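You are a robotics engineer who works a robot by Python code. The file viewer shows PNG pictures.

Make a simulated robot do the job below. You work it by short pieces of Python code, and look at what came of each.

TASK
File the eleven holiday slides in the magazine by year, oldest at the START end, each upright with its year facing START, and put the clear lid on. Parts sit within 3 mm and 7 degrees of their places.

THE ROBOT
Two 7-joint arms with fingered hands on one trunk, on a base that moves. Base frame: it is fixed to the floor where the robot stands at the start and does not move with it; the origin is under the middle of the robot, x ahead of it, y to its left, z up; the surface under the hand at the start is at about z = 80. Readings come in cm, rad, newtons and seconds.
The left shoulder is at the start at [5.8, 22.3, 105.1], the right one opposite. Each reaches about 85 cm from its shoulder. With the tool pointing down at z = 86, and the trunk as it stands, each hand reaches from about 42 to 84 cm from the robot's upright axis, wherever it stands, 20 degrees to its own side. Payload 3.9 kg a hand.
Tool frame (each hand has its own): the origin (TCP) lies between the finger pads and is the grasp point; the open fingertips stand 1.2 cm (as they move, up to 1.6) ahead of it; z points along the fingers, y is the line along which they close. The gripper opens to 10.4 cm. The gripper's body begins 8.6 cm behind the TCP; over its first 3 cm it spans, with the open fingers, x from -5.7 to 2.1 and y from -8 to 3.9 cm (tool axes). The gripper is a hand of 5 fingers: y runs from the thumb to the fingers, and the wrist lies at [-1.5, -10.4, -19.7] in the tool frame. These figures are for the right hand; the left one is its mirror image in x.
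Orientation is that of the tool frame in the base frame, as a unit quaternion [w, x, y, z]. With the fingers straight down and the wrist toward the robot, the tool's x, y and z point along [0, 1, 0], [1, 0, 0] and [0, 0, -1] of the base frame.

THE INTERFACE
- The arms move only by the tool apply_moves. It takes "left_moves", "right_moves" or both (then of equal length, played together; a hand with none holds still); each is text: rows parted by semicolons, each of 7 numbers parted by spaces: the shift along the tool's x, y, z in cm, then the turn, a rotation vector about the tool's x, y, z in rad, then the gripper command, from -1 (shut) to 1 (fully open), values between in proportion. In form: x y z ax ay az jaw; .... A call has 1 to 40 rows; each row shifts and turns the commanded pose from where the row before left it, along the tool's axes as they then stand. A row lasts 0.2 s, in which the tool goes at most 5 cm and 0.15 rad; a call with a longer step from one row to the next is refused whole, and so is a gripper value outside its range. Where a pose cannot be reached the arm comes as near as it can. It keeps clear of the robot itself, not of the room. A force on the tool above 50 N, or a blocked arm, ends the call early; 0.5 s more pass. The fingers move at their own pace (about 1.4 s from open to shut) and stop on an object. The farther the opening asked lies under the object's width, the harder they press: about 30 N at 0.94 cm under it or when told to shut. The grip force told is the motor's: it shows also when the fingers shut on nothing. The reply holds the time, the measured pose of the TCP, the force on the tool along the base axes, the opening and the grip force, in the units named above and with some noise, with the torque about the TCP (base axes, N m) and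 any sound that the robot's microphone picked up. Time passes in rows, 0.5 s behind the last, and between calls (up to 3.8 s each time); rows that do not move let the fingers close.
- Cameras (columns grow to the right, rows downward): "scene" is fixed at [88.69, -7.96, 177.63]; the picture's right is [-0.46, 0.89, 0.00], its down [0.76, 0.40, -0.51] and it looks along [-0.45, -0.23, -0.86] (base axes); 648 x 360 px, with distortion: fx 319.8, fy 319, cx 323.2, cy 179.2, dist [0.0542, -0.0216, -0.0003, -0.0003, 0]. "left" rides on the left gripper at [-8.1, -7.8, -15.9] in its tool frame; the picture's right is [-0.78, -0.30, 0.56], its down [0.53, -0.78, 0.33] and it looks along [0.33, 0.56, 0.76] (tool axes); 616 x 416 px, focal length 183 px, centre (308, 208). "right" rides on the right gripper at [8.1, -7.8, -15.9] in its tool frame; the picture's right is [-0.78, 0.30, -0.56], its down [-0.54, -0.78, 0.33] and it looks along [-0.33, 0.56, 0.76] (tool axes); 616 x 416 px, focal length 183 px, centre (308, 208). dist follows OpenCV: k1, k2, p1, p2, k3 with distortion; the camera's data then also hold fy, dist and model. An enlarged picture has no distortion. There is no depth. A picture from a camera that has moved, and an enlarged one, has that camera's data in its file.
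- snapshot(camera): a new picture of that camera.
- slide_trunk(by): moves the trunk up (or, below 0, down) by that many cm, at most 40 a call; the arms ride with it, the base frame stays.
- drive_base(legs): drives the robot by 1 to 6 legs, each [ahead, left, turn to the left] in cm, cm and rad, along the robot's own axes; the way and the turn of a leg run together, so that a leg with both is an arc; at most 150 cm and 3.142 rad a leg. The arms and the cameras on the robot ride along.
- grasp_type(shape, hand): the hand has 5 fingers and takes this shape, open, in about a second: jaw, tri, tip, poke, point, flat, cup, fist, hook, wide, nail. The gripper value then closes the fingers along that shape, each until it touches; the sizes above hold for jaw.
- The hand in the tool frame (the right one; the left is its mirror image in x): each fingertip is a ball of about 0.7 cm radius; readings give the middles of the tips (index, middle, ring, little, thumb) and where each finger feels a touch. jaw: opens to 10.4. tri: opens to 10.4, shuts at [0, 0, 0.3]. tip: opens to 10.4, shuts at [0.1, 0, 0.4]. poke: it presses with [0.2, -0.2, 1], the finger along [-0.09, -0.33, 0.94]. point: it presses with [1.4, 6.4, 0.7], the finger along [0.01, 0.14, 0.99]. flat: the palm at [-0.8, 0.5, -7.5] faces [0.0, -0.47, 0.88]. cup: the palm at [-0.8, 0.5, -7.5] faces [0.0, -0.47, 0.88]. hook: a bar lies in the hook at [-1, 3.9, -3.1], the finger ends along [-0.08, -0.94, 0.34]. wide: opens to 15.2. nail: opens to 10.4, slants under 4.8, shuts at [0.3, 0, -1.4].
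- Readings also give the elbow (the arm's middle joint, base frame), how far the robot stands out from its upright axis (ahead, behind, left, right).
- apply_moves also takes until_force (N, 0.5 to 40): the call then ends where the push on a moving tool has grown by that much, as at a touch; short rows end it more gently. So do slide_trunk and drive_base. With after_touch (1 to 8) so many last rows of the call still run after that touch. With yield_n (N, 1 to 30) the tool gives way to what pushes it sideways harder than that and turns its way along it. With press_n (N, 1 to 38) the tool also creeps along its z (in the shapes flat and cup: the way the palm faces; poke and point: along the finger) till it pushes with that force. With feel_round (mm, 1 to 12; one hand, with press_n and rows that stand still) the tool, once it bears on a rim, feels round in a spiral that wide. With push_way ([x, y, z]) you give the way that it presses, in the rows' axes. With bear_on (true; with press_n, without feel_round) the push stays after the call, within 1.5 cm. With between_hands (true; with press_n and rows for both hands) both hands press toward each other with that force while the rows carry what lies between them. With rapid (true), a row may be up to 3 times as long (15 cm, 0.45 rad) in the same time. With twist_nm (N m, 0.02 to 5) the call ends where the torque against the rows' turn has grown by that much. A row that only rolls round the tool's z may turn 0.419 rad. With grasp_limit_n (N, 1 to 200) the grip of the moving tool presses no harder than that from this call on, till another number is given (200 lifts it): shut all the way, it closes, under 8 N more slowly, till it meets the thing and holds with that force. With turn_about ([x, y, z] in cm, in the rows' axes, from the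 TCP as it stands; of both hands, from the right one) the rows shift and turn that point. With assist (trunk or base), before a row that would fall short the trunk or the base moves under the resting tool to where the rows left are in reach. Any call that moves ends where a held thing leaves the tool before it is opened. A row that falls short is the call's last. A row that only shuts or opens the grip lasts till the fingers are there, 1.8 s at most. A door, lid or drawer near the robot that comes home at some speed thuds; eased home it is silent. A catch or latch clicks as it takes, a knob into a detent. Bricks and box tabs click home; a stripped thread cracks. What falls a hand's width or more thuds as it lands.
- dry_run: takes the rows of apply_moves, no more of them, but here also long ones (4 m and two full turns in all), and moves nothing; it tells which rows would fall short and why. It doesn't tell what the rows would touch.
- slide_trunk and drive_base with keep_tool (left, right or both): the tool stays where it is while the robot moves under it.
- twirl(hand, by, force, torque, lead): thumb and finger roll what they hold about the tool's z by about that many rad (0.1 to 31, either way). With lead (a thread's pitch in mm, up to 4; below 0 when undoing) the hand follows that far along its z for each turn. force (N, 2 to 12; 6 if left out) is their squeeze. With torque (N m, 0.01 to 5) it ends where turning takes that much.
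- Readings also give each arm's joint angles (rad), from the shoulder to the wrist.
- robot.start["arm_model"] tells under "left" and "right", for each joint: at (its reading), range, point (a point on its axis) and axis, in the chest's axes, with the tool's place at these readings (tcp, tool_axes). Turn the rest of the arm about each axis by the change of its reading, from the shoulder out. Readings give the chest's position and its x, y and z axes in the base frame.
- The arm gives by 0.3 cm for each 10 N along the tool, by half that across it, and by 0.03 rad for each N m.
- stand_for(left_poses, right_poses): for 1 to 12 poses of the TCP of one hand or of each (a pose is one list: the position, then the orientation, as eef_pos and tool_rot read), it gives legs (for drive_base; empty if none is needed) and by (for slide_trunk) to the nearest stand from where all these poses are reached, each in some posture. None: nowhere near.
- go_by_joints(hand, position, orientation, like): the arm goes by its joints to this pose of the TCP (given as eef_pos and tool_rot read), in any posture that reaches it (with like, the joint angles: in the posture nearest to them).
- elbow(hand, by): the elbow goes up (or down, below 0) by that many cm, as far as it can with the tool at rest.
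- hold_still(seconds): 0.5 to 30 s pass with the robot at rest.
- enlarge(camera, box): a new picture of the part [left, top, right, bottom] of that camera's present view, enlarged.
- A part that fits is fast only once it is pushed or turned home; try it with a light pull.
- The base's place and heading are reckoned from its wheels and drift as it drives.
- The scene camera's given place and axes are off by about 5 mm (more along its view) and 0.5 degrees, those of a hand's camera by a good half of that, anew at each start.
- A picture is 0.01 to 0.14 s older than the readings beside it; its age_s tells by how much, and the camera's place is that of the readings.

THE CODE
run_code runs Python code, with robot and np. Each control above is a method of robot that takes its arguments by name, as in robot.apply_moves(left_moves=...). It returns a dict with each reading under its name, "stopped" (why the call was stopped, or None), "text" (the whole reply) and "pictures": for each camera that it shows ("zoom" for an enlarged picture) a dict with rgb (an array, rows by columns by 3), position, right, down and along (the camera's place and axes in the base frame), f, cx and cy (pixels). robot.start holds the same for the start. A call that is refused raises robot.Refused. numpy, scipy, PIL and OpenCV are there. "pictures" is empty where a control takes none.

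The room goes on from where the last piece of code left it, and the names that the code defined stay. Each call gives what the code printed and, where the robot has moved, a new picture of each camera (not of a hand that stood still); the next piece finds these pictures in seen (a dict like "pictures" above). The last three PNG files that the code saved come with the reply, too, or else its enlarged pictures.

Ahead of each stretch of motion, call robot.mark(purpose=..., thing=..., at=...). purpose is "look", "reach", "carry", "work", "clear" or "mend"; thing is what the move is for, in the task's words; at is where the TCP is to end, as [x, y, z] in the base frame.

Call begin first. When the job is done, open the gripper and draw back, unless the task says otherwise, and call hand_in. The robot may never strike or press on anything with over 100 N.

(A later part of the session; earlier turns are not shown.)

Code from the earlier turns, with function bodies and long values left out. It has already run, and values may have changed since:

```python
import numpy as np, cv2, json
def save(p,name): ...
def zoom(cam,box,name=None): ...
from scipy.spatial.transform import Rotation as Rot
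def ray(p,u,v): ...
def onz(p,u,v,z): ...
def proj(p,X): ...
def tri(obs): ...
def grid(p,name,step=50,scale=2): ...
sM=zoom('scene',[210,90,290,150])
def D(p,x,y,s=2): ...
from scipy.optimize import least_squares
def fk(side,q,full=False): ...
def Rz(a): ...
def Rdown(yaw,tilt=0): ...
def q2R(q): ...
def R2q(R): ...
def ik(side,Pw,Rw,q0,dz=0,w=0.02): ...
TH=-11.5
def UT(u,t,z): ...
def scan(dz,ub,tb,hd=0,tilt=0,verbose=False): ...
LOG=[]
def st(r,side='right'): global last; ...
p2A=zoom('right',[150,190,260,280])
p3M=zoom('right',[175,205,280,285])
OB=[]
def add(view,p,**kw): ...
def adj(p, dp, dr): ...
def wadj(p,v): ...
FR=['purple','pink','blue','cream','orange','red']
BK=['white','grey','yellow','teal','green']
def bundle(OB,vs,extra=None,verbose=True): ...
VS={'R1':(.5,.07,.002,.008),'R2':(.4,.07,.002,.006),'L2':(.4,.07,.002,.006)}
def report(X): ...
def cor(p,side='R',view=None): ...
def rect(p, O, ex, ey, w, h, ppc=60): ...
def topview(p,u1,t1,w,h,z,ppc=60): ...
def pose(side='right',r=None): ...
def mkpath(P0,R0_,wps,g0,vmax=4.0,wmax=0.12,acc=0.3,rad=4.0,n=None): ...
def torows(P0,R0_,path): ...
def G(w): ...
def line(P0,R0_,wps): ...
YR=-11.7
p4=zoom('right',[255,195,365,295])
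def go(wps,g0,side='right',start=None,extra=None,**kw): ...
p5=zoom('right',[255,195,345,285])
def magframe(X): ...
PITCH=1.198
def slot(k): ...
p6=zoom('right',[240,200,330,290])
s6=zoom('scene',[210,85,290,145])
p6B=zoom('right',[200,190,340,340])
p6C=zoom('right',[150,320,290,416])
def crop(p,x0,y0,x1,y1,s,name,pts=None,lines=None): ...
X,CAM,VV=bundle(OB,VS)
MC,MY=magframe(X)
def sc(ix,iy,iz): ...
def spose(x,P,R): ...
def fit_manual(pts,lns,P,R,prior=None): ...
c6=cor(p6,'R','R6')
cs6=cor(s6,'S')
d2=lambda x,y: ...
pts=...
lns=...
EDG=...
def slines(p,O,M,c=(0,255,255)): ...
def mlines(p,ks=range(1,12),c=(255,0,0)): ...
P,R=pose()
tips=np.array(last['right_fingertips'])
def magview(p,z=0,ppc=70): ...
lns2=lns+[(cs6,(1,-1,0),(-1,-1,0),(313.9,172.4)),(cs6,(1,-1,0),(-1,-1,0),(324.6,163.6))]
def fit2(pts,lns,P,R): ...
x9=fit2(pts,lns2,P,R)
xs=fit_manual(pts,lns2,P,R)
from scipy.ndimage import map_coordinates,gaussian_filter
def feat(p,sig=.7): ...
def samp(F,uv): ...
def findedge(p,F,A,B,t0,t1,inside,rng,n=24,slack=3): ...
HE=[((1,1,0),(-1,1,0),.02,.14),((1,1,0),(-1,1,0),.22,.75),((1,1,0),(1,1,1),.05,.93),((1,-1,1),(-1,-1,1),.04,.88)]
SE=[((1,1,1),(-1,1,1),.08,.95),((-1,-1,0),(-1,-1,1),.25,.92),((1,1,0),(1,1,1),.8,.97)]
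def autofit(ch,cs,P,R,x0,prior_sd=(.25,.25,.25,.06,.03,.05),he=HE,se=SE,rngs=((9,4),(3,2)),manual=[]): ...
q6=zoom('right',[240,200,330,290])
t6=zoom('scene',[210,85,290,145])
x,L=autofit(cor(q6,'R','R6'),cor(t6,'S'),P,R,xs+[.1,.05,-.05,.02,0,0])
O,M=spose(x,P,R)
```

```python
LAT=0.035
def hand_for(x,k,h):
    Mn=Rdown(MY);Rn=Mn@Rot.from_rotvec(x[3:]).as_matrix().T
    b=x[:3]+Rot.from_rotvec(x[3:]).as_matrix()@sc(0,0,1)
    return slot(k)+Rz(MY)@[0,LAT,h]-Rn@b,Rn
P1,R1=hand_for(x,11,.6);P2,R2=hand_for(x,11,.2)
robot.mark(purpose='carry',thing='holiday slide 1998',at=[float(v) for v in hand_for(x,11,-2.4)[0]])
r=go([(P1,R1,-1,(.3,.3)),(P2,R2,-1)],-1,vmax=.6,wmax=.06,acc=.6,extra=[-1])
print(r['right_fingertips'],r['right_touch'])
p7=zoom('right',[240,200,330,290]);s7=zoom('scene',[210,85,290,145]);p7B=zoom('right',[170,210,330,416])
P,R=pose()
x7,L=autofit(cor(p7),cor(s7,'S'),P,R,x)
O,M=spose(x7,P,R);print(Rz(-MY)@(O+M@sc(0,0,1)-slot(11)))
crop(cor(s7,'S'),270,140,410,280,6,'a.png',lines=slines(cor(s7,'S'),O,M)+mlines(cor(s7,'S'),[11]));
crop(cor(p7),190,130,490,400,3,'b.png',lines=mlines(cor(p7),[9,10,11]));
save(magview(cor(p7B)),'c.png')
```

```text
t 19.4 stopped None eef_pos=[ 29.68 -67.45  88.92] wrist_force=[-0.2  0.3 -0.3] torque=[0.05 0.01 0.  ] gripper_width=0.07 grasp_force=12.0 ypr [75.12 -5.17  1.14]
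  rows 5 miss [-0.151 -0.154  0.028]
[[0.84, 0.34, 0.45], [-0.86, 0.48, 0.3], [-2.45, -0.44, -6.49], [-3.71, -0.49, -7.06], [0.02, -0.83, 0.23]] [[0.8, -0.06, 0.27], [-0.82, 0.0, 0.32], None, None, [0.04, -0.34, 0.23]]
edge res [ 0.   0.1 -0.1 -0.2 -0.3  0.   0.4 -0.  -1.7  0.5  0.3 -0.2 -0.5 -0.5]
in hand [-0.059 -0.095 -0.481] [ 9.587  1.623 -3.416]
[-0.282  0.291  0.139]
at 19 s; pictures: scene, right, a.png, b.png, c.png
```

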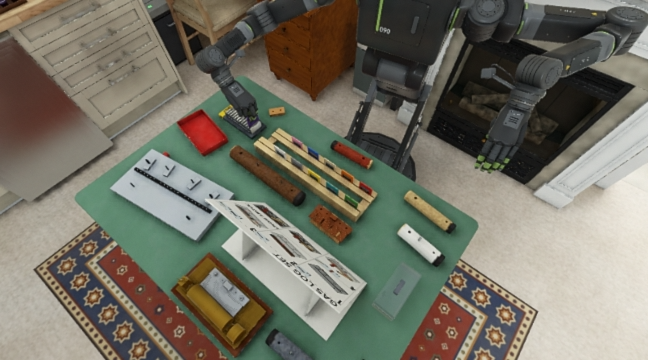

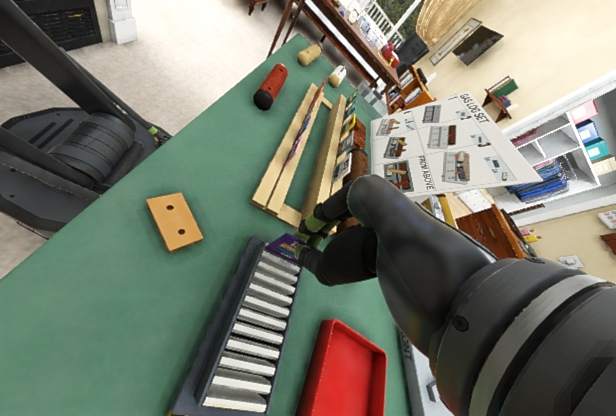

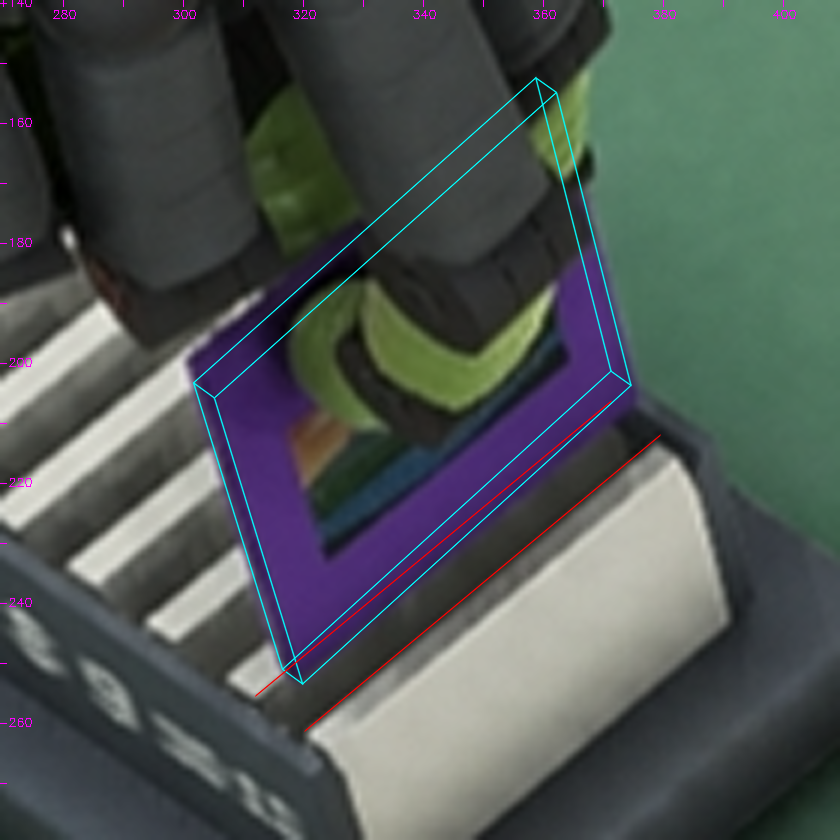

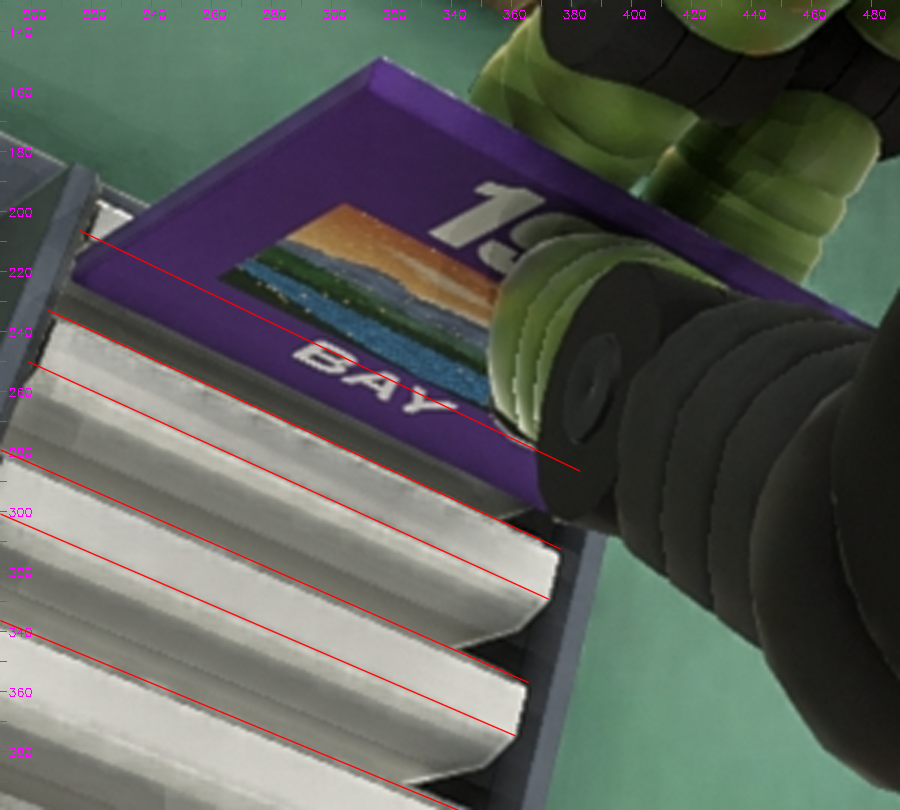

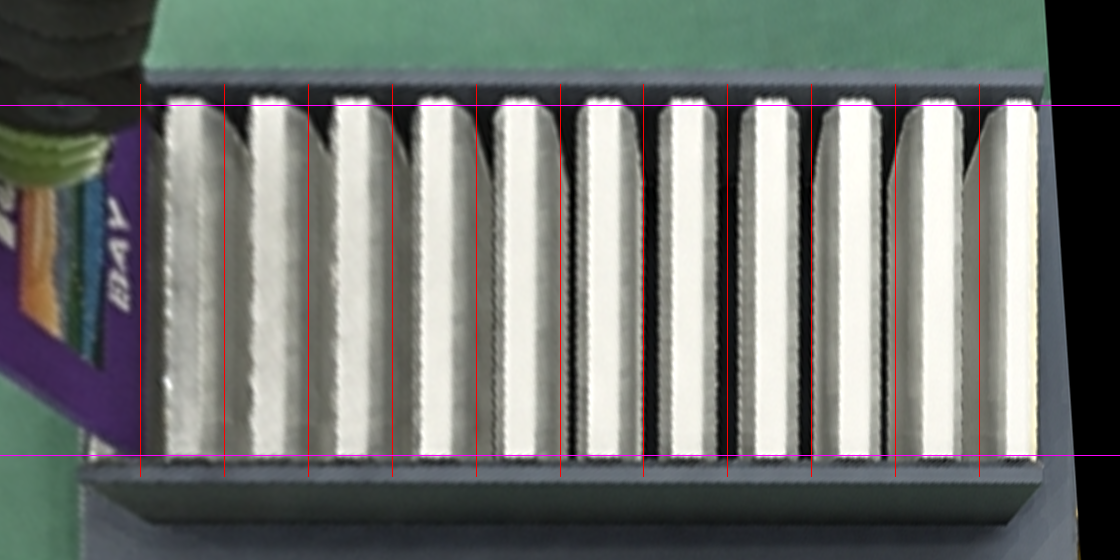

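```python
def MP(a,b,c=0): return MC+Rz(MY)@np.array([a,b,c],float)
def magfeat(p,kmax,ppc=100):
    """image points of divider tops 1..kmax: (kind, model value, uv)"""
    e1=Rz(MY)@[1,0,0];e2=Rz(MY)@[0,1,0]
    im=rect(p,MP(-8,-4),e1,e2,16,8,ppc).astype(np.float32).mean(2);out=[]
    for j in range(1,kmax+1):
        a=(j-6.5)*PITCH;ctr=[]
        for b0,b1 in((-2.1,-.3),(.3,2.1)):
            pr=np.median(im[int((b0+4)*ppc):int((b1+4)*ppc)],0)
            hw=.22 if j>1 else .2
            cs_=np.arange(int((a+8-.3)*ppc),int((a+8+.3)*ppc));w=int(hw*ppc)
            sc_=[pr[c-w+2:c+w-2].mean()-.5*(pr[c-w-7:c-w-1].mean()+pr[c+w+1:c+w+7].mean()) for c in cs_]
            sc2=[min(pr[c-w+1:c-w+6].mean()-pr[c-w-6:c-w-1].mean(),60)**1+min(pr[c+w-6:c+w-1].mean()-pr[c+w+1:c+w+6].mean(),60)+1.5*pr[c-w+2:c+w-2].min() for c in cs_]
            c=cs_[int(np.argmax(sc2))]
            if pr[c]<90: continue
            ctr.append(c);out.append(('a',j,proj(p,MP(c/ppc-8,(b0+b1)/2))[0]))
        if len(ctr)<2: continue
        c=int(np.mean(ctr));pr=gaussian_filter(im[:,c-10:c+10].mean(1),2);g=np.gradient(pr)
        i0=int((4-2.95)*ppc)+np.argmax(g[int((4-2.95)*ppc):int((4-2.2)*ppc)])
        out.append(('f',j,proj(p,MP(c/ppc-8,(i0+.5)/ppc-4))[0]))
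    return out
def mag_ab(p,feats):
    z=MC[2];return [(k,j,(Rz(-MY)@(onz(p,*uv,z)-MC))[0 if k=='a' else 1]-((j-6.5)*PITCH if k=='a' else 0)) for k,j,uv in feats]
for p,km in((cor(p6B,'R','R6'),10),(cor(p6C,'R','R6'),5),(cor(p7B),11),(cor(sM,'S'),12),(cor(p3M,'R','R3'),12)):
    m=mag_ab(p,magfeat(p,km))
    print('a',[(j,round(v,2)) for k,j,v in m if k=='a']);print('f',[(j,round(v,2)) for k,j,v in m if k=='f'])
```

```text
a [(4, np.float64(0.01)), (4, np.float64(0.02)), (5, np.float64(0.01)), (5, np.float64(0.01)), (6, np.float64(-0.0)), (6, np.float64(-0.0)), (7, np.float64(-0.01)), (7, np.float64(-0.01)), (8, np.float64(-0.02)), (8, np.float64(-0.02)), (9, np.float64(-0.02)), (9, np.float64(-0.01)), (10, np.float64(-0.03)), (10, np.float64(-0.02))]
f [(4, np.float64(-2.5)), (5, np.float64(-2.51)), (6, np.float64(-2.51)), (7, np.float64(-2.52)), (8, np.float64(-2.52)), (9, np.float64(-2.52)), (10, np.float64(-2.52))]
a [(1, np.float64(0.05)), (1, np.float64(0.05)), (2, np.float64(0.02)), (2, np.float64(0.02)), (3, np.float64(0.01)), (3, np.float64(0.01)), (4, np.float64(0.01)), (4, np.float64(0.01)), (5, np.float64(0.01))]
f [(1, np.float64(-2.51)), (2, np.float64(-2.51)), (3, np.float64(-2.51)), (4, np.float64(-2.51))]
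a [(1, np.float64(-0.0)), (1, np.float64(-0.0)), (2, np.float64(-0.01)), (2, np.float64(-0.01)), (3, np.float64(-0.02)), (3, np.float64(-0.02)), (4, np.float64(-0.02)), (4, np.float64(-0.01)), (5, np.float64(-0.02)), (5, np.float64(-0.02)), (6, np.float64(-0.02)), (6, np.float64(-0.02)), (7, np.float64(-0.03)), (7, np.float64(-0.03)), (8, np.float64(-0.03)), (8, np.float64(-0.03)), (9, np.float64(-0.04)), (9, np.float64(-0.03)), (10, np.float64(-0.03)), (10, np.float64(-0.03)), (11, np.float64(0.01)), (11, np.float64(0.01))]
f [(1, np.float64(-2.56)), (2, np.float64(-2.56)), (3, np.float64(-2.57)), (4, np.float64(-2.57)), (5, np.float64(-2.57)), (6, np.float64(-2.59)), (7, np.float64(-2.58)), (8, np.float64(-2.58)), (9, np.float64(-2.58)), (10, np.float64(-2.59)), (11, np.float64(-2.59))]
a [(1, np.float64(0.06)), (1, np.float64(0.04)), (2, np.float64(-0.01)), (2, np.float64(0.0)), (3, np.float64(0.0)), (3, np.float64(0.0)), (4, np.float64(0.0)), (4, np.float64(0.0)), (5, np.float64(0.01)), (5, np.float64(0.02)), (6, np.float64(0.01)), (6, np.float64(0.02)), (7, np.float64(0.02)), (7, np.float64(0.02)), (8, np.float64(0.02)), (8, np.float64(0.02)), (9, np.float64(0.02)), (9, np.float64(0.03)), (10, np.float64(0.04)), (10, np.float64(0.04)), (11, np.float64(0.04)), (11, np.float64(0.04)), (12, np.float64(0.03)), (12, np.float64(0.03))]
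f [(1, np.float64(-2.63)), (2, np.float64(-2.64)), (3, np.float64(-2.63)), (4, np.float64(-2.64)), (5, np.float64(-2.64)), (6, np.float64(-2.64)), (7, np.float64(-2.64)), (8, np.float64(-2.64)), (9, np.float64(-2.64)), (10, np.float64(-2.64)), (11, np.float64(-2.64)), (12, np.float64(-2.64))]
a [(1, np.float64(0.01)), (1, np.float64(0.01)), (2, np.float64(0.02)), (2, np.float64(0.02)), (3, np.float64(0.02)), (3, np.float64(0.02)), (4, np.float64(0.03)), (4, np.float64(0.02)), (5, np.float64(0.03)), (5, np.float64(0.03)), (6, np.float64(0.03)), (6, np.float64(0.03)), (7, np.float64(0.03)), (7, np.float64(0.03)), (8, np.float64(0.03)), (8, np.float64(0.03)), (9, np.float64(0.03)), (9, np.float64(0.02)), (10, np.float64(0.04)), (10, np.float64(0.03)), (11, np.float64(0.04)), (11, np.float64(0.03)), (12, np.float64(0.03)), (12, np.float64(0.03))]
f [(1, np.float64(-2.59)), (2, np.float64(-2.6)), (3, np.float64(-2.59)), (4, np.float64(-2.6)), (5, np.float64(-2.59)), (6, np.float64(-2.59)), (7, np.float64(-2.59)), (8, np.float64(-2.59)), (9, np.float64(-2.59)), (10, np.float64(-2.59)), (11, np.float64(-2.59)), (12, np.float64(-2.59))]
at 19 s; pictures: none, as the robot has not moved
```

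```python
BF=-2.58;LAT=0.0
def magfix(p,feats,sd=(.1,.1,.1,.003),ctr=None,verbose=True):
    """small rigid correction of the camera so that the magazine matches the model; returns function for cameras/poses"""
    ctr=np.array(p['position']) if ctr is None else ctr
    def app(q,v):
        Rr=Rot.from_rotvec([0,0,v[3]]).as_matrix();q=dict(q);q['position']=ctr+Rr@(np.array(q['position'])-ctr)+v[:3]
        for k in('right','down','along'): q[k]=Rr@q[k]
        return q
    def f(v):
        m=mag_ab(app(p,v),feats)
        return np.r_[[(val-(BF if k=='f' else (.025 if j==1 else 0)))/.02 for k,j,val in m],v/sd]
    s=least_squares(f,np.zeros(4),loss='soft_l1');v=s.x
    if verbose: print('magfix',v[:3],'%.2f deg'%np.degrees(v[3]),'n',len(feats),'rms %.3f'%(np.sqrt(np.mean(s.fun[:-4]**2))*.02))
    return v,app,ctr
vS,appS,_=magfix(cor(sM,'S'),magfeat(cor(sM,'S'),12),sd=(.3,.3,.001,.01),ctr=MC.copy())
def corS(p): return appS(cor(p,'S'),vS)
def findedge(p,F,A,B,t0,t1,inside,rng,n=24,slack=3,col=None):
    a,b=proj(p,np.array([A+(B-A)*t0,A+(B-A)*t1]));d=(b-a)/np.linalg.norm(b-a);nn=np.array([-d[1],d[0]])
    if (proj(p,inside)[0]-a)@nn>0: nn=-nn
    ts=np.linspace(0,1,n);offs=np.arange(-rng-slack-3,rng+slack+3.01,.25)
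    uv=a+(b-a)*ts[:,None,None]+offs[None,:,None]*nn
    V=samp(F,uv);g=np.zeros(V.shape[:2]);g[:,4:-4]=np.linalg.norm((V[:,8:]-V[:,:-8])*[.8,1,1],axis=-1)
    g=np.sqrt(g)
    if col is not None:
        dc=np.linalg.norm((V-col)*[.35,1,1],axis=-1);w=np.zeros_like(g)
        w[:,7:-7]=(dc[:,14:]-dc[:,:-14])/(dc[:,14:]+dc[:,:-14]+6)
        g=g*np.clip(.35+w,.05,1)
    best=(-1,0,0)
    for o in np.arange(-rng,rng+.01,.25):
        for s in np.arange(-slack,slack+.01,.25):
            idx=np.round((o+s*(2*ts-1)-offs[0])/.25).astype(int)
            sc_=g[np.arange(n),idx].mean()*(1-.2*(o/rng)**2)
            if sc_>best[0]: best=(sc_,o,s)
    _,o,s=best
    return a+(o-s)*nn,b+(o+s)*nn,best[0]
def lineres(L,O,M):
    res=[]
    for p,c0,c1,uv in L:
        a,b=proj(p,np.array([O+M@sc(*c0),O+M@sc(*c1)]));d=(b-a)/np.linalg.norm(b-a);e=np.array(uv)-a
        res.append(d[0]*e[1]-d[1]*e[0])
    return np.array(res)
def autofit(ch,cs,P,R,x0,prior_sd=(.15,.1,.2,.035,.015,.04),he=HE,se=SE,stages=((10,0),(3,4),(2.5,2)),manual=[],usecol=True):
    Fh,Fs=feat(ch),feat(cs);x=np.array(x0,float)
    for rh,rs in stages:
        O,M=spose(x,P,R);L=[]
        ch_col=np.median(samp(Fh,proj(ch,np.array([O+M@sc(a,-1,c) for a in(.78,.84) for c in(.2,.35,.5,.65,.8)]))),0)
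        cs_col=np.median(samp(Fs,proj(cs,np.array([O+M@sc(a,1,c) for a in(-.78,-.7) for c in(.3,.4,.5,.6,.7,.8)]))),0)
        for p,F,E,rg,col in((ch,Fh,he,rh,ch_col),(cs,Fs,se,rs,cs_col)):
            if not rg: continue
            for c0,c1,t0,t1 in E:
                u,v,s=findedge(p,F,O+M@sc(*c0),O+M@sc(*c1),t0,t1,O+M@sc(0,0,.5),rg,slack=min(3,rg/2)*min(1,(t1-t0)*1.5),col=col if usecol else None)
                L+=[(p,c0,c1,u),(p,c0,c1,v)]
        L+=manual
        s=least_squares(lambda x:np.r_[lineres(L,*spose(x,P,R))/.7,(x-x0)/prior_sd],x,loss='soft_l1');x=s.x
    print('edge res',(s.fun[:-6]*.7).round(1));print('in hand',x[:3],np.degrees(x[3:]))
    return x,L
def analyse(ph,ps,pB,k,x0,P,R,show=True,kmax=None,**kw):
    v,app,ctr=magfix(cor(pB),magfeat(cor(pB),kmax or k),ctr=P.copy())
    ch=app(cor(ph),v);cs=corS(ps);Pc=P+v[:3];Rc=Rot.from_rotvec([0,0,v[3]]).as_matrix()@R
    x,L=autofit(ch,cs,Pc,Rc,x0,**kw)
    O,M=spose(x,Pc,Rc)
    print('bottom rel slot',Rz(-MY)@(O+M@sc(0,0,1)-slot(k)),'tilt(x,y,z)',np.degrees(Rot.from_matrix(Rdown(MY).T@M).as_rotvec()))
    if show:
        c=proj(cs,O+M@sc(0,0,.6))[0].astype(int);x0_,y0_=max(c[0]-65,0),max(c[1]-65,0)
        a=crop(cs,x0_,y0_,x0_+130,y0_+130,5,None,lines=slines(cs,O,M)+mlines(cs,[k]))
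        b=crop(ch,180,110,505,435-19,2,None,lines=slines(ch,O,M)+mlines(ch,[k]))
        im=np.zeros((650,1300,3),np.uint8);im[:a.shape[0],:a.shape[1]]=a;im[:b.shape[0],650:650+b.shape[1]]=b;save(im,'a.png')
    return x,Pc,Rc
P,R=pose()
x7,Pc,Rc=analyse(p7,s7,p7B,11,x,P,R,kmax=10)
```

```text
magfix [-0.056 -0.008 -0.   ] 0.03 deg n 36 rms 0.011
magfix [-0.021  0.026  0.028] 0.09 deg n 30 rms 0.005
edge res [-0.5 -0.1  0.2  0.2 -0.1 -0.8 -0.   0.  -0.1 -0.  -1.  -1.  -0.2 -0.2]
in hand [-0.018 -0.213 -0.726] [ 5.588 -0.471 -2.179]
bottom rel slot [-0.057  0.18   0.381] tilt(x,y,z) [0.387 0.573 0.277]
at 19 s; pictures: a.png
```

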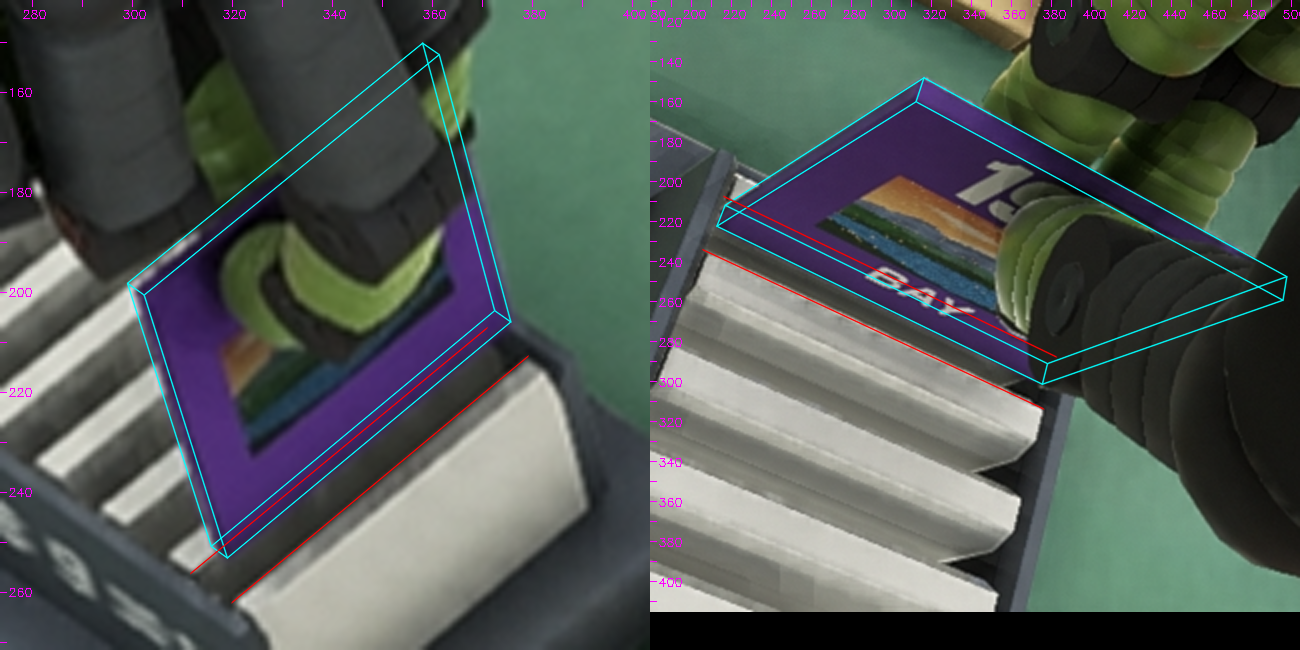

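```python
for p,r in ((robot.start['pictures']['right'],robot.start),(p2A,LOG[0]),(p3M,LOG[1]),(p4,LOG[4]),(p5,LOG[6]),(p6,LOG[7]),(p7,LOG[8])):
    P_,R_=pose('right',r);C=np.stack([p['right'],p['down'],p['along']],1)
    print(r['clock'],R_.T@(p['position']-P_),np.degrees(Rot.from_matrix(R_.T@C).as_rotvec()))
```

```text
0.0 [  8.021  -7.72  -15.97 ] [-38.538  38.484 143.592]
1.9 [  8.021  -7.686 -15.821] [-38.508  38.403 143.655]
4.2 [  7.977  -7.709 -15.872] [-38.618  38.445 143.605]
11.8 [  8.093  -7.665 -15.76 ] [-38.559  38.498 143.542]
14.6 [  8.025  -7.748 -15.877] [-38.703  38.411 143.5  ]
18.4 [  8.03   -7.876 -15.952] [-38.672  38.501 143.589]
19.4 [  7.995  -7.693 -16.013] [-38.451  38.343 143.744]
at 19 s; pictures: none, as the robot has not moved
```

```python
MOUNT_P=np.array([8.023,-7.728,-15.895]);MOUNT_R=Rot.from_rotvec(np.radians([-38.578,38.441,143.604])).as_matrix()
def campose(p):
    C=np.stack([p['right'],p['down'],p['along']],1);U,_,Vt=np.linalg.svd(C);R=U@Vt@MOUNT_R.T
    return np.array(p['position'])-R@MOUNT_P,R
for p,s_,B,km in((p6,s6,p6B,10),(p7,s7,p7B,10)):
    P,R=campose(p);xx,Pc,Rc=analyse(p,s_,B,11,x,P,R,kmax=km,show=False)
x7=xx
P1,R1=hand_for(x7,11,.15);P2,_=hand_for(x7,11,-2.35)
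print(P1-Pc,P2)
r=go([(P1,R1,-1,(.05,.1)),(P2,R1,-1)],-1,start=(Pc,Rc),vmax=.4,wmax=.06,acc=.5,extra=[-1],until_force=3)
print(r['right_fingertips'],r['right_touch'])
p8=zoom('right',[240,200,330,290]);s8=zoom('scene',[210,85,290,145]);p8B=zoom('right',[170,210,330,416])
save(p8,'a.png');save(s8,'b.png')
```

```text
magfix [-0.028  0.002 -0.003] 0.06 deg n 21 rms 0.004
edge res [-0.  -0.1 -0.   0.1 -0.  -0.5 -0.3  0.3  0.2 -0.3 -1.  -0.5 -0.   0. ]
in hand [-0.011 -0.206 -0.608] [ 5.298 -0.78  -2.279]
bottom rel slot [-0.913 -0.069  0.988] tilt(x,y,z) [ 5.246 -0.717 -2.282]
magfix [-0.021  0.026  0.028] 0.09 deg n 30 rms 0.005
edge res [-0.5 -0.1  0.2  0.2 -0.1 -1.  -0.   0.  -0.1 -0.1 -1.  -1.  -0.3 -0.3]
in hand [-0.012 -0.203 -0.617] [ 5.595 -0.578 -2.281]
bottom rel slot [-0.055  0.178  0.364] tilt(x,y,z) [0.487 0.581 0.244]
[ 0.133 -0.01  -0.211] [ 29.799 -67.446  86.326]
t 22.3 stopped None eef_pos=[ 29.84 -67.24  86.28] wrist_force=[-0.8 -0.7  2.6] torque=[-0.05  0.    0.01] gripper_width=0.0 grasp_force=11.8 ypr [75.83 -5.73  0.37]
  rows 10 miss [ 0.041  0.206 -0.046]
[[0.86, 0.42, 0.49], [-0.84, 0.52, 0.41], [-2.45, -0.44, -6.49], [-3.71, -0.49, -7.06], [0.03, -0.8, 0.33]] [[0.88, -0.1, 0.47], [-0.88, 0.03, 0.29], None, None, [0.08, -0.31, 0.31]]
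at 22 s; pictures: scene, right, a.png, b.png
```

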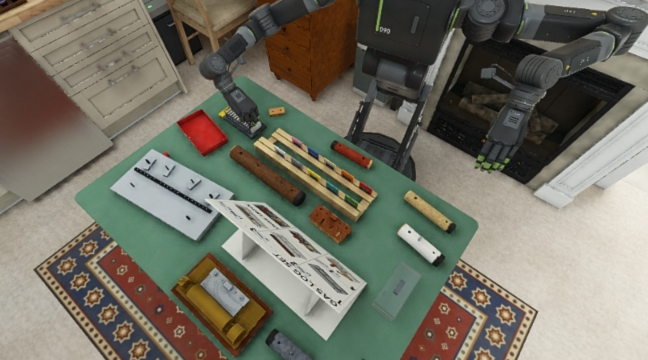

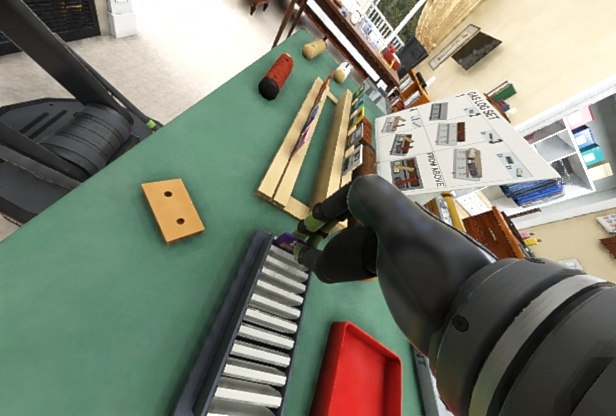

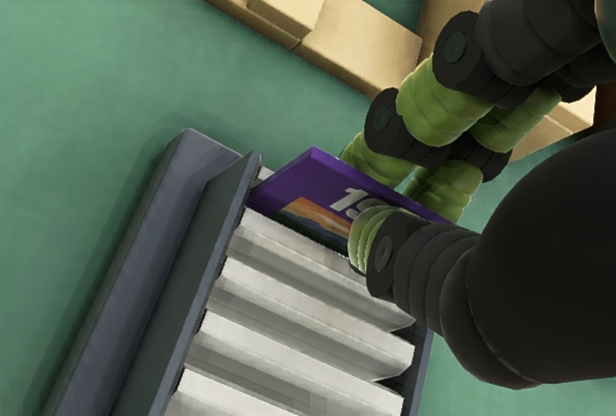

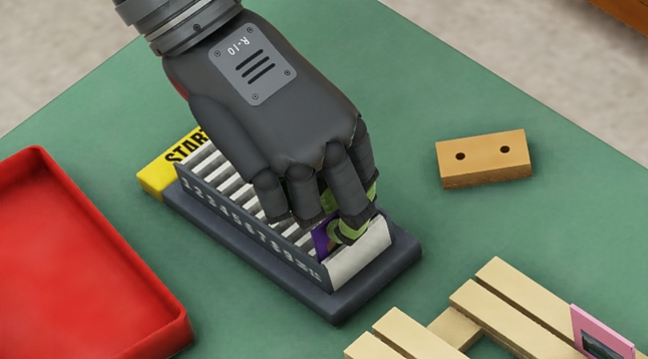

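```python
P,R=campose(p8);print(P,P2,np.degrees(Rot.from_matrix(R1.T@R).as_rotvec()))
v,app,ctr=magfix(cor(p8B),magfeat(cor(p8B),10),ctr=P.copy())
O,M=spose(x7,P+v[:3],R);print('bottom rel',Rz(-MY)@(O+M@sc(0,0,1)-slot(11)))
m=mag_ab(corS(s8),magfeat(corS(s8),3));print([(k,j,round(float(a),2)) for k,j,a in m])
for p in (p4,p5):
    P,R=campose(p);print('purple in tool at the grasp',R.T@((X['purple0']+X['purple1'])/2-P),P)
SL={k:(X[k+'0']+X[k+'1'])/2 for k in FR+BK}
# slide top corner as seen in p5 and p6
print(proj(cor(p5),X['purple1'])*2+.5)
```

```text
[ 29.917 -67.501  86.419] [ 29.799 -67.446  86.326] [-0.238 -0.283 -0.309]
magfix [-0.069  0.119 -0.013] 0.13 deg n 28 rms 0.063
bottom rel [ 0.09  -0.06  -2.271]
[('a', 1, 0.04), ('a', 2, -0.02), ('a', 3, -0.02)]
purple in tool at the grasp [-0.126 -0.102  2.85 ] [ 28.306 -56.399  88.73 ]
purple in tool at the grasp [ 0.057  0.131 -0.429] [ 28.042 -56.532  85.45 ]
[[494.1   318.884]]
at 22 s; pictures: none, as the robot has not moved
```

```python
VS2=dict(VS);VS2.update({v:(.02,.02,.0007,.0007) for v in('R3','R4','R6')})
X2,CAM2,VV2=bundle(OB,VS2);report(X2);print(magframe(X2))
```

```text
rms 0.6118302710225192 [(('mFS', 'R3'), array([ 2.3, -2.9]))]
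S [ 0.012  0.006 -0.331] [0.166 0.11  0.429]
R [-0.056 -0.161  0.322] [-0.016  0.3    0.075]
L [-0.014 -0.035 -0.092] [ 0.052  0.03  -0.046]
L2 [ 0.034 -0.086  0.006] [-0.016 -0.01  -0.01 ]
R1 [-0.239 -0.246  0.042] [-0.087  0.025 -0.006]
R2 [-0.197 -0.223  0.001] [-0.069  0.032  0.043]
R3 [0.009 0.009 0.007] [ 0.004 -0.031  0.031]
R4 [-0.007 -0.007  0.018] [-0.01  -0.006 -0.029]
R6 [-0.001 -0.001 -0.056] [-0.021  0.024 -0.006]
purple [ 28.226 -56.446  85.851] ut [ 38.913 -49.685  85.851] len 4.93 ang 77.9
pink [ 29.772 -48.974  85.853] ut [ 38.938 -42.056  85.853] len 4.94 ang 78.3
blue [ 31.328 -41.537  85.85 ] ut [ 38.981 -34.457  85.85 ] len 4.93 ang 77.9
cream [ 32.892 -34.073  85.85 ] ut [ 39.025 -26.832  85.85 ] len 4.93 ang 78.4
orange [ 34.437 -26.644  85.852] ut [ 39.058 -19.244  85.852] len 4.93 ang 78.2
red [ 36.011 -19.172  85.851] ut [ 39.11  -11.608  85.851] len 4.92 ang 78.4
white [ 38.107 -50.732  89.091] ut [ 47.456 -42.116  89.091] len 4.95 ang 78.5
grey [ 39.668 -43.268  89.094] ut [ 47.498 -34.491  89.094] len 4.93 ang 78.2
yellow [ 41.227 -35.819  89.098] ut [ 47.541 -26.881  89.098] len 4.94 ang 78.5
teal [ 42.781 -28.376  89.102] ut [ 47.58  -19.277  89.102] len 4.93 ang 78.0
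green [ 44.329 -20.915  89.101] ut [ 47.609 -11.658  89.101] len 4.92 ang 78.4
mFE [ 32.701 -67.42   84.269] [ 45.486 -59.547  84.269]
mFS [ 29.777 -80.835  84.271] [ 45.295 -73.276  84.271]
mNE [ 27.212 -66.197  84.285] [ 39.863 -59.443  84.285]
mNS [ 24.272 -79.647  84.248] [ 39.664 -73.209  84.248]
rb [ 37.931 -62.354  84.874] [ 49.601 -53.54   84.874]
rb2 [ 33.631 -61.46   84.795] [ 45.209 -53.522  84.795]
rf [ 29.563 -60.607  81.637] [ 41.053 -53.497  81.637]
rf0 [ 25.338 -59.739  81.605] [ 36.739 -53.488  81.605]
rf3 [ 34.673 -14.997  81.603] [36.967 -7.783 81.603]
yF [ 30.129 -84.584  81.617] [ 46.388 -76.879  81.617]
yN [ 22.435 -82.839  81.676] [ 38.5   -76.703  81.676]
(array([ 28.491, -73.525,  84.268]), np.float64(77.68827656562532))
at 22 s; pictures: none, as the robot has not moved
```

```python
RIN=Rot.from_rotvec(np.radians([5.3,0,-1.5])).as_matrix()
RG=Rdown(YR)@RIN.T
def grasp_pose(name,top=(0,-0.05,-0.1)):
    return SL[name]-RG@np.array(top),RG
def here(): 
    return campose(robot.snapshot(camera='right')['pictures']['right'])
def play(P,R,path,side='right',**kw):
    r=robot.apply_moves(**{side+'_moves':torows(P,R,path)},**kw);st(r,side)
    if side=='right':
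        Pa,Ra=campose(r['pictures']['right']);print('  rows',len(path),'miss',Pa-path[-1][0],np.degrees(Rot.from_matrix(path[-1][1].T@Ra).as_rotvec()))
    return r
def reach_path(P,R,name,hover):
    Pg,Rg=grasp_pose(name);zt=91.5 if name in FR else 93.5
    up=P.copy();up[2]=max(zt,P[2]+3.5)
    ov=Pg.copy();ov[2]=zt+(.5 if name in BK else 0)
    end=Pg+[0,0,hover]
    return mkpath(P,R,[(P+[0,0,1.2],R,G(1.6),(.2,.2)),(up,R,G(2),(2.5,5)),(ov,Rg,G(2.4),(7,2.5)),(end,Rg,G(2.4) if hover else G(1.9))],G(1.6),vmax=4,wmax=.14,acc=.25)
P,R=here()
robot.mark(purpose='clear',thing='holiday slide 1998',at=[float(v) for v in P])
r=play(P,R,[(P,R,G(1.6))])
robot.mark(purpose='reach',thing='holiday slide 1995',at=[float(v) for v in grasp_pose('cream')[0]])
P,R=campose(r['pictures']['right'])
r=play(P,R,reach_path(P,R,'cream',2.0))
s9=zoom('scene',[210,85,290,145]);p9=zoom('right',[240,200,330,290])
grid(s9,'a.png');grid(p9,'b.png')
P,R=campose(p9);print(proj(cor(p9),np.array([X['cream1'],X['cream0']]))*2+.5)
```

```text
t 23.8 stopped None eef_pos=[ 29.94 -67.2   86.24] wrist_force=[ 0.4  0.2 -0.3] torque=[0.04 0.   0.01] gripper_width=1.6 grasp_force=0.0 ypr [75.83 -5.73  0.37]
Traceback (most recent call last):
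  File "code36", line 21, in <module>
    r=play(P,R,[(P,R,G(1.6))])
  File "code36", line 11, in play
    Pa,Ra=campose(r['pictures']['right']);print('  rows',len(path),'miss',Pa-path[-1][0],np.degrees(Rot.from_matrix(path[-1][1].T@Ra).as_rotvec()))
                  ~~~~~~~~~~~~~^^^^^^^^^
KeyError: 'right'
at 24 s; pictures: scene, right
```

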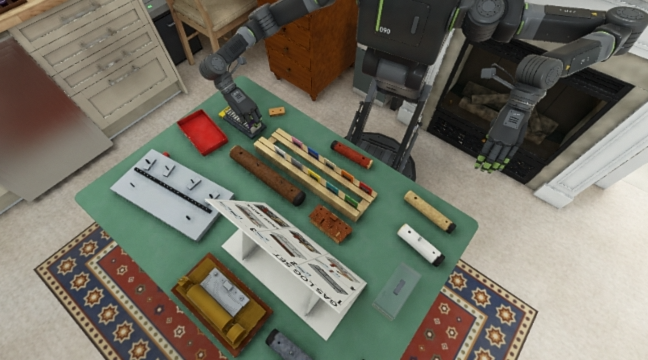

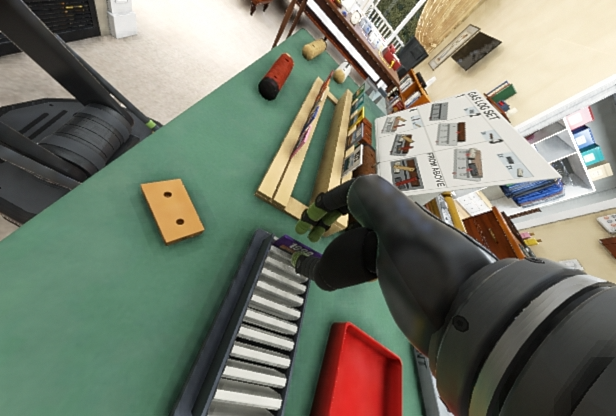

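```python
def play(P,R,path,side='right',**kw):
    r=robot.apply_moves(**{side+'_moves':torows(P,R,path)},**kw);st(r,side)
    global END; END=path[-1]
    return r
def miss(p):
    Pa,Ra=campose(p);print('  miss',Pa-END[0],np.degrees(Rot.from_matrix(END[1].T@Ra).as_rotvec()));return Pa,Ra
p8r=zoom('right',[240,200,330,290]);save(p8r,'c.png')
P,R=campose(p8r);print(P,last['right_fingertips'])
robot.mark(purpose='reach',thing='holiday slide 1995',at=[float(v) for v in grasp_pose('cream')[0]])
r=play(P,R,reach_path(P,R,'cream',2.0))
s9=zoom('scene',[210,85,290,145]);p9=zoom('right',[240,200,330,290])
grid(s9,'a.png');grid(p9,'b.png')
P,R=miss(p9);print(proj(cor(p9),np.array([X['cream1'],X['cream0']]))*2+.5)
```

```text
[ 29.86  -67.294  86.256] [[0.94, 1.51, 0.38], [-0.84, 1.53, 0.35], [-2.57, -0.69, -5.68], [-3.62, -0.76, -6.26], [0.0, -1.59, 0.32]]
t 28.3 stopped None eef_pos=[ 33.08 -34.2   87.83] wrist_force=[-0.1 -0.2 -1. ] torque=[-0.02 -0.03 -0.01] gripper_width=2.26 grasp_force=0.2 ypr [-13.43  -5.42   0.39]
  miss [0.049 0.007 0.004] [-0.292  0.105  0.439]
[[524.957 365.859]
 [862.549 542.602]]
at 28 s; pictures: scene, right, c.png, a.png, b.png
```

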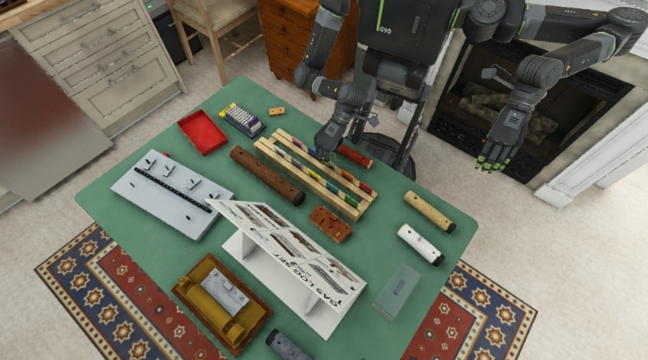

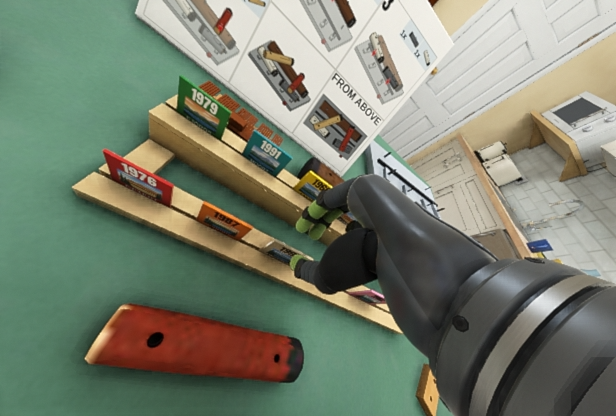

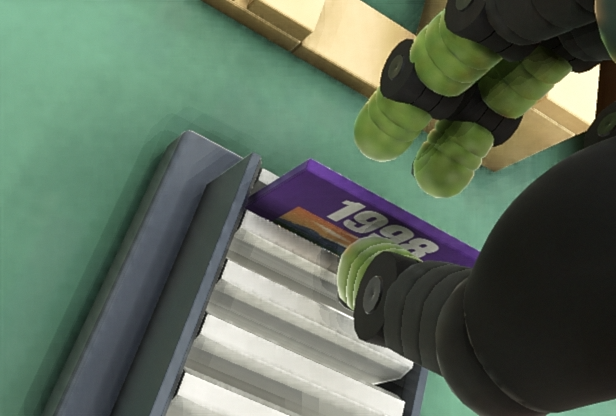

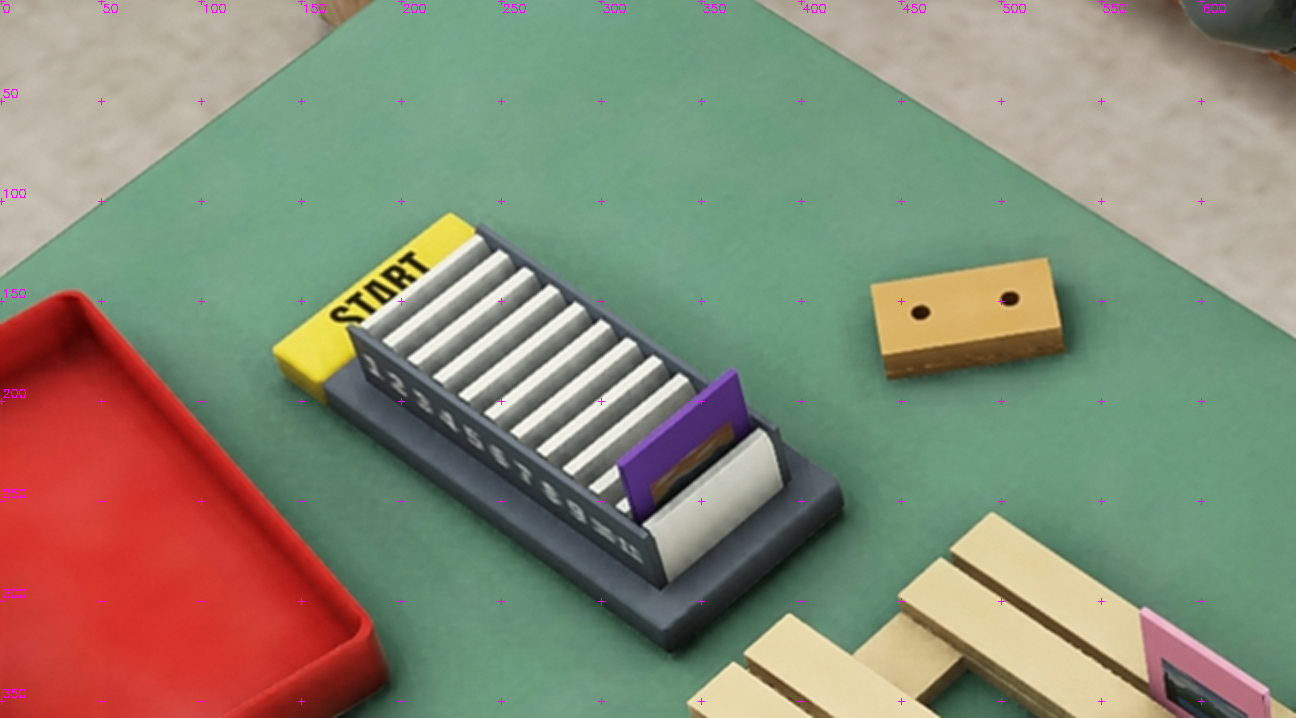

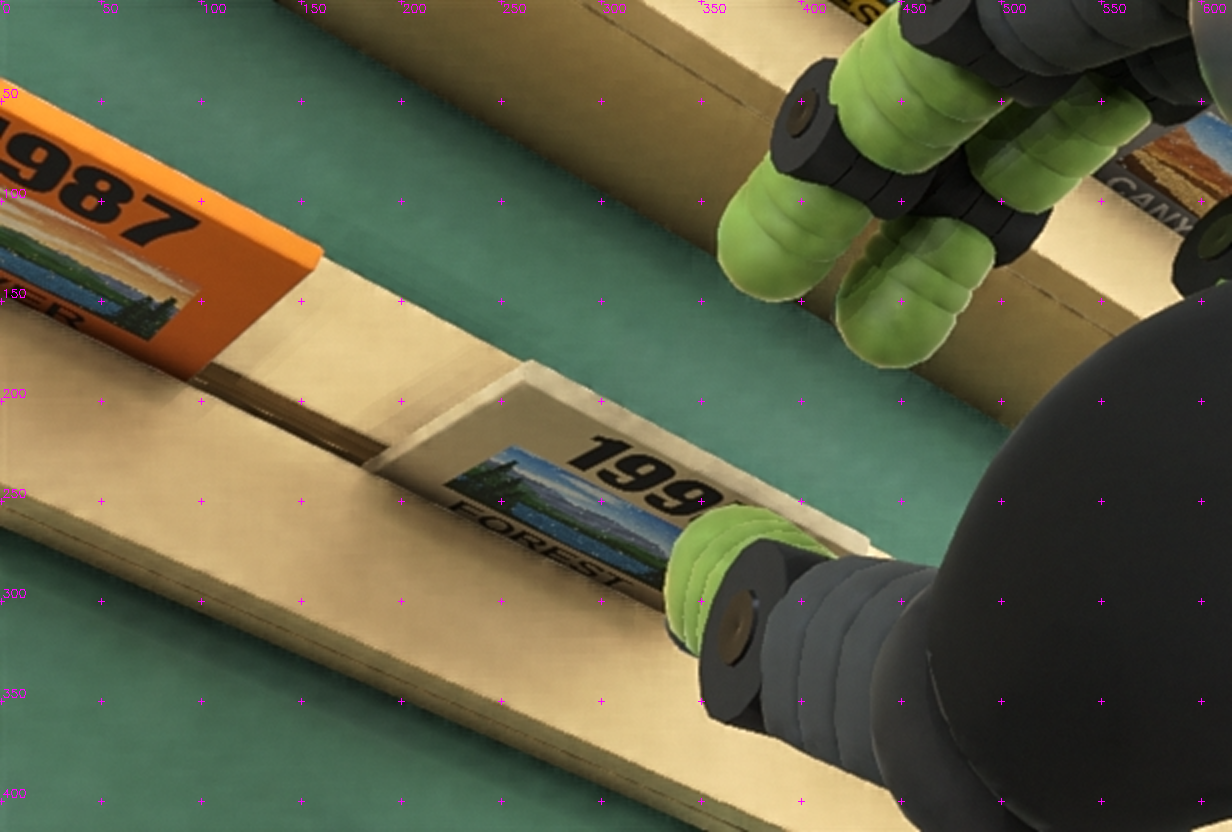

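```python
P8,R8=campose(p8r)
A_,e=tri([D(corS(s9),735,370),(cor(p8r),310.5,165.5)]);print('seated top corner',Rz(-MY)@(A_-slot(11)),e)
XIN=np.r_[0,-.2,-.27,np.radians([5.4,-.3,-2])]
def grasp_rows(P,R,name):
    Pg,Rg=grasp_pose(name)
    return mkpath(P,R,[(Pg,Rg,G(1.8))],G(2.4),vmax=1.2,acc=.5)+[(Pg,Rg,-1)]*2
def carry_path(P,R,name,k,h,x=None):
    Ph,Rh=hand_for(XIN if x is None else x,k,h)
    zt=92.6 if name in FR else 95.6
    up=P.copy();up[2]=zt
    ov=Ph.copy();ov[2]=93.2
    w=[(P+[0,0,1.4],R,-1,(.2,.2)),(up,R,-1,(1.5,2.0)),(ov,Rh,-1,(5,1.6)),(Ph,Rh,-1)]
    return mkpath(P,R,w,-1,vmax=3.6,wmax=.13,acc=.22)+[(Ph,Rh,-1)]
P,R=campose(p9)
robot.mark(purpose='reach',thing='holiday slide 1995',at=[float(v) for v in grasp_pose('cream')[0]])
r=play(P,R,grasp_rows(P,R,'cream'));print(r['right_fingertips'],r['right_touch'])
p10=zoom('right',[240,200,330,290]);P,R=miss(p10);save(p10,'b.png')
path=carry_path(P,R,'cream',10,.6)
print(np.array([np.r_[Rz(-TH)@a,np.degrees(np.arctan2(b[1,1],b[0,1]))] for a,b,c in path]).round(1))
```

```text
seated top corner [-0.038  2.465  2.426] [0.06, 0.06]
t 31.4 stopped None eef_pos=[ 32.86 -34.07  85.85] wrist_force=[ 0.5 -1.  -0.1] torque=[ 0.   -0.05 -0.01] gripper_width=0.02 grasp_force=12.4 ypr [-13.09  -5.07  -0.07]
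[[0.93, 0.39, 0.46], [-0.89, 0.53, 0.3], [-2.43, -0.68, -6.31], [-3.56, -0.74, -6.79], [-0.05, -0.79, 0.28]] [[0.99, -0.04, 0.39], [-0.89, 0.13, 0.31], None, None, [-0.02, -0.27, 0.25]]
  miss [-0.002 -0.082  0.037] [ 0.174 -0.184 -0.166]
[[ 39.  -27.   86.3 -13. ]
 [ 39.  -27.   87.6 -13. ]
 [ 39.  -27.   89.7 -13. ]
 [ 39.1 -27.6  92.3 -11.5]
 [ 39.4 -30.3  92.7  -4.4]
 [ 39.7 -33.1  92.7   2.7]
 [ 40.  -35.8  92.8   9.8]
 [ 40.3 -38.6  92.8  17. ]
 [ 40.5 -41.4  92.9  24.1]
 [ 40.8 -44.1  92.9  31.2]
 [ 41.1 -46.9  92.9  38.3]
 [ 41.4 -49.7  93.   45.5]
 [ 41.7 -52.4  93.   52.6]
 [ 42.  -55.2  93.1  59.7]
 [ 42.3 -57.9  93.1  66.9]
 [ 42.5 -60.2  92.8  72.7]
 [ 42.6 -61.4  91.4  75.7]
 [ 42.6 -61.4  90.2  75.7]
 [ 42.6 -61.4  89.6  75.7]
 [ 42.6 -61.4  89.6  75.7]]
at 31 s; pictures: scene, right, b.png
```

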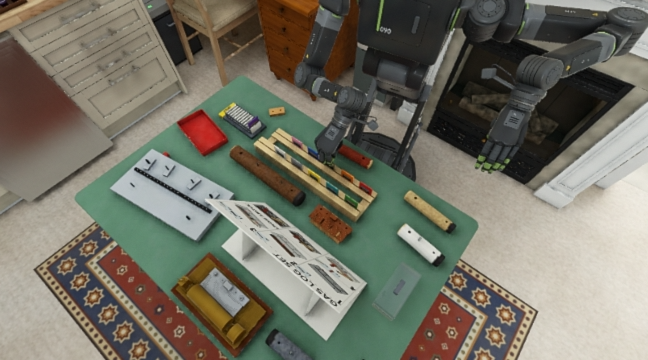

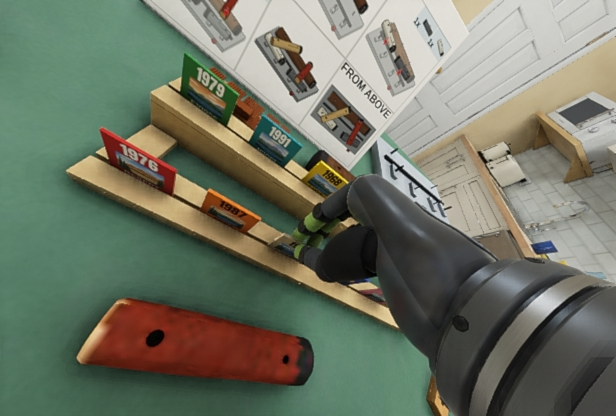

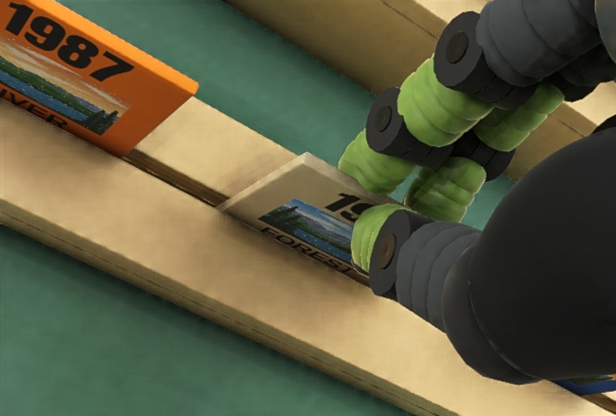

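```python
def carry_path(P,R,name,k,h,x=None):
    Ph,Rh=hand_for(XIN if x is None else x,k,h)
    zt=92.8 if name in FR else 95.9
    up=P.copy();up[2]=zt
    ov=Ph.copy();ov[2]=93.8
    w=[(P+[0,0,1.4],R,-1,(.2,.2)),(up,R,-1,(1.5,2.0)),(ov,Rh,-1,(5,1.6)),(Ph,Rh,-1)]
    return mkpath(P,R,w,-1,vmax=3.4,wmax=.13,acc=.2)+[(Ph,Rh,-1)]
def shots():
    return zoom('right',[240,200,330,290]),zoom('scene',[210,85,290,145]),zoom('right',[170,210,330,416])
robot.mark(purpose='carry',thing='holiday slide 1995',at=[float(v) for v in hand_for(XIN,10,-1)[0]])
r=play(P,R,carry_path(P,R,'cream',10,.6));print(r['right_fingertips'],r['right_touch'])
ph,ps,pB=shots();P,R=miss(ph)
SE=[((1,1,1),(-1,1,1),.88,.97),((-1,-1,0),(-1,-1,1),.25,.92)]
x,Pc,Rc=analyse(ph,ps,pB,10,XIN,P,R,kmax=9,se=SE)
save(ph,'b.png');crop(ps,260,130,400,270,6,'c.png');
```

```text
t 36.6 stopped None eef_pos=[ 29.35 -68.64  89.48] wrist_force=[-0.2 -0.1 -1. ] torque=[-0.01  0.01  0.01] gripper_width=0.02 grasp_force=11.7 ypr [75.71 -5.38  0.44]
[[0.93, 0.39, 0.46], [-0.81, 0.6, 0.42], [-2.52, -0.35, -6.59], [-3.71, -0.53, -7.05], [-0.05, -0.79, 0.28]] [[0.84, -0.01, 0.48], [-0.87, 0.1, 0.29], None, None, [0.03, -0.25, 0.25]]
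  miss [-0.047 -0.187 -0.199] [-0.044  0.094  0.009]
magfix [-0.019  0.029  0.154] 0.05 deg n 27 rms 0.009
edge res [-0.1 -0.1  0.4 -0.2  0.1  0.1  0.1 -0.   0.1 -0.2  0.9 -0.1]
in hand [ 0.04  -0.185 -0.192] [ 4.725 -0.053 -4.309]
bottom rel slot [-0.082  0.09   0.479] tilt(x,y,z) [-0.731  0.218 -2.362]
at 37 s; pictures: scene, right, a.png, b.png, c.png
```

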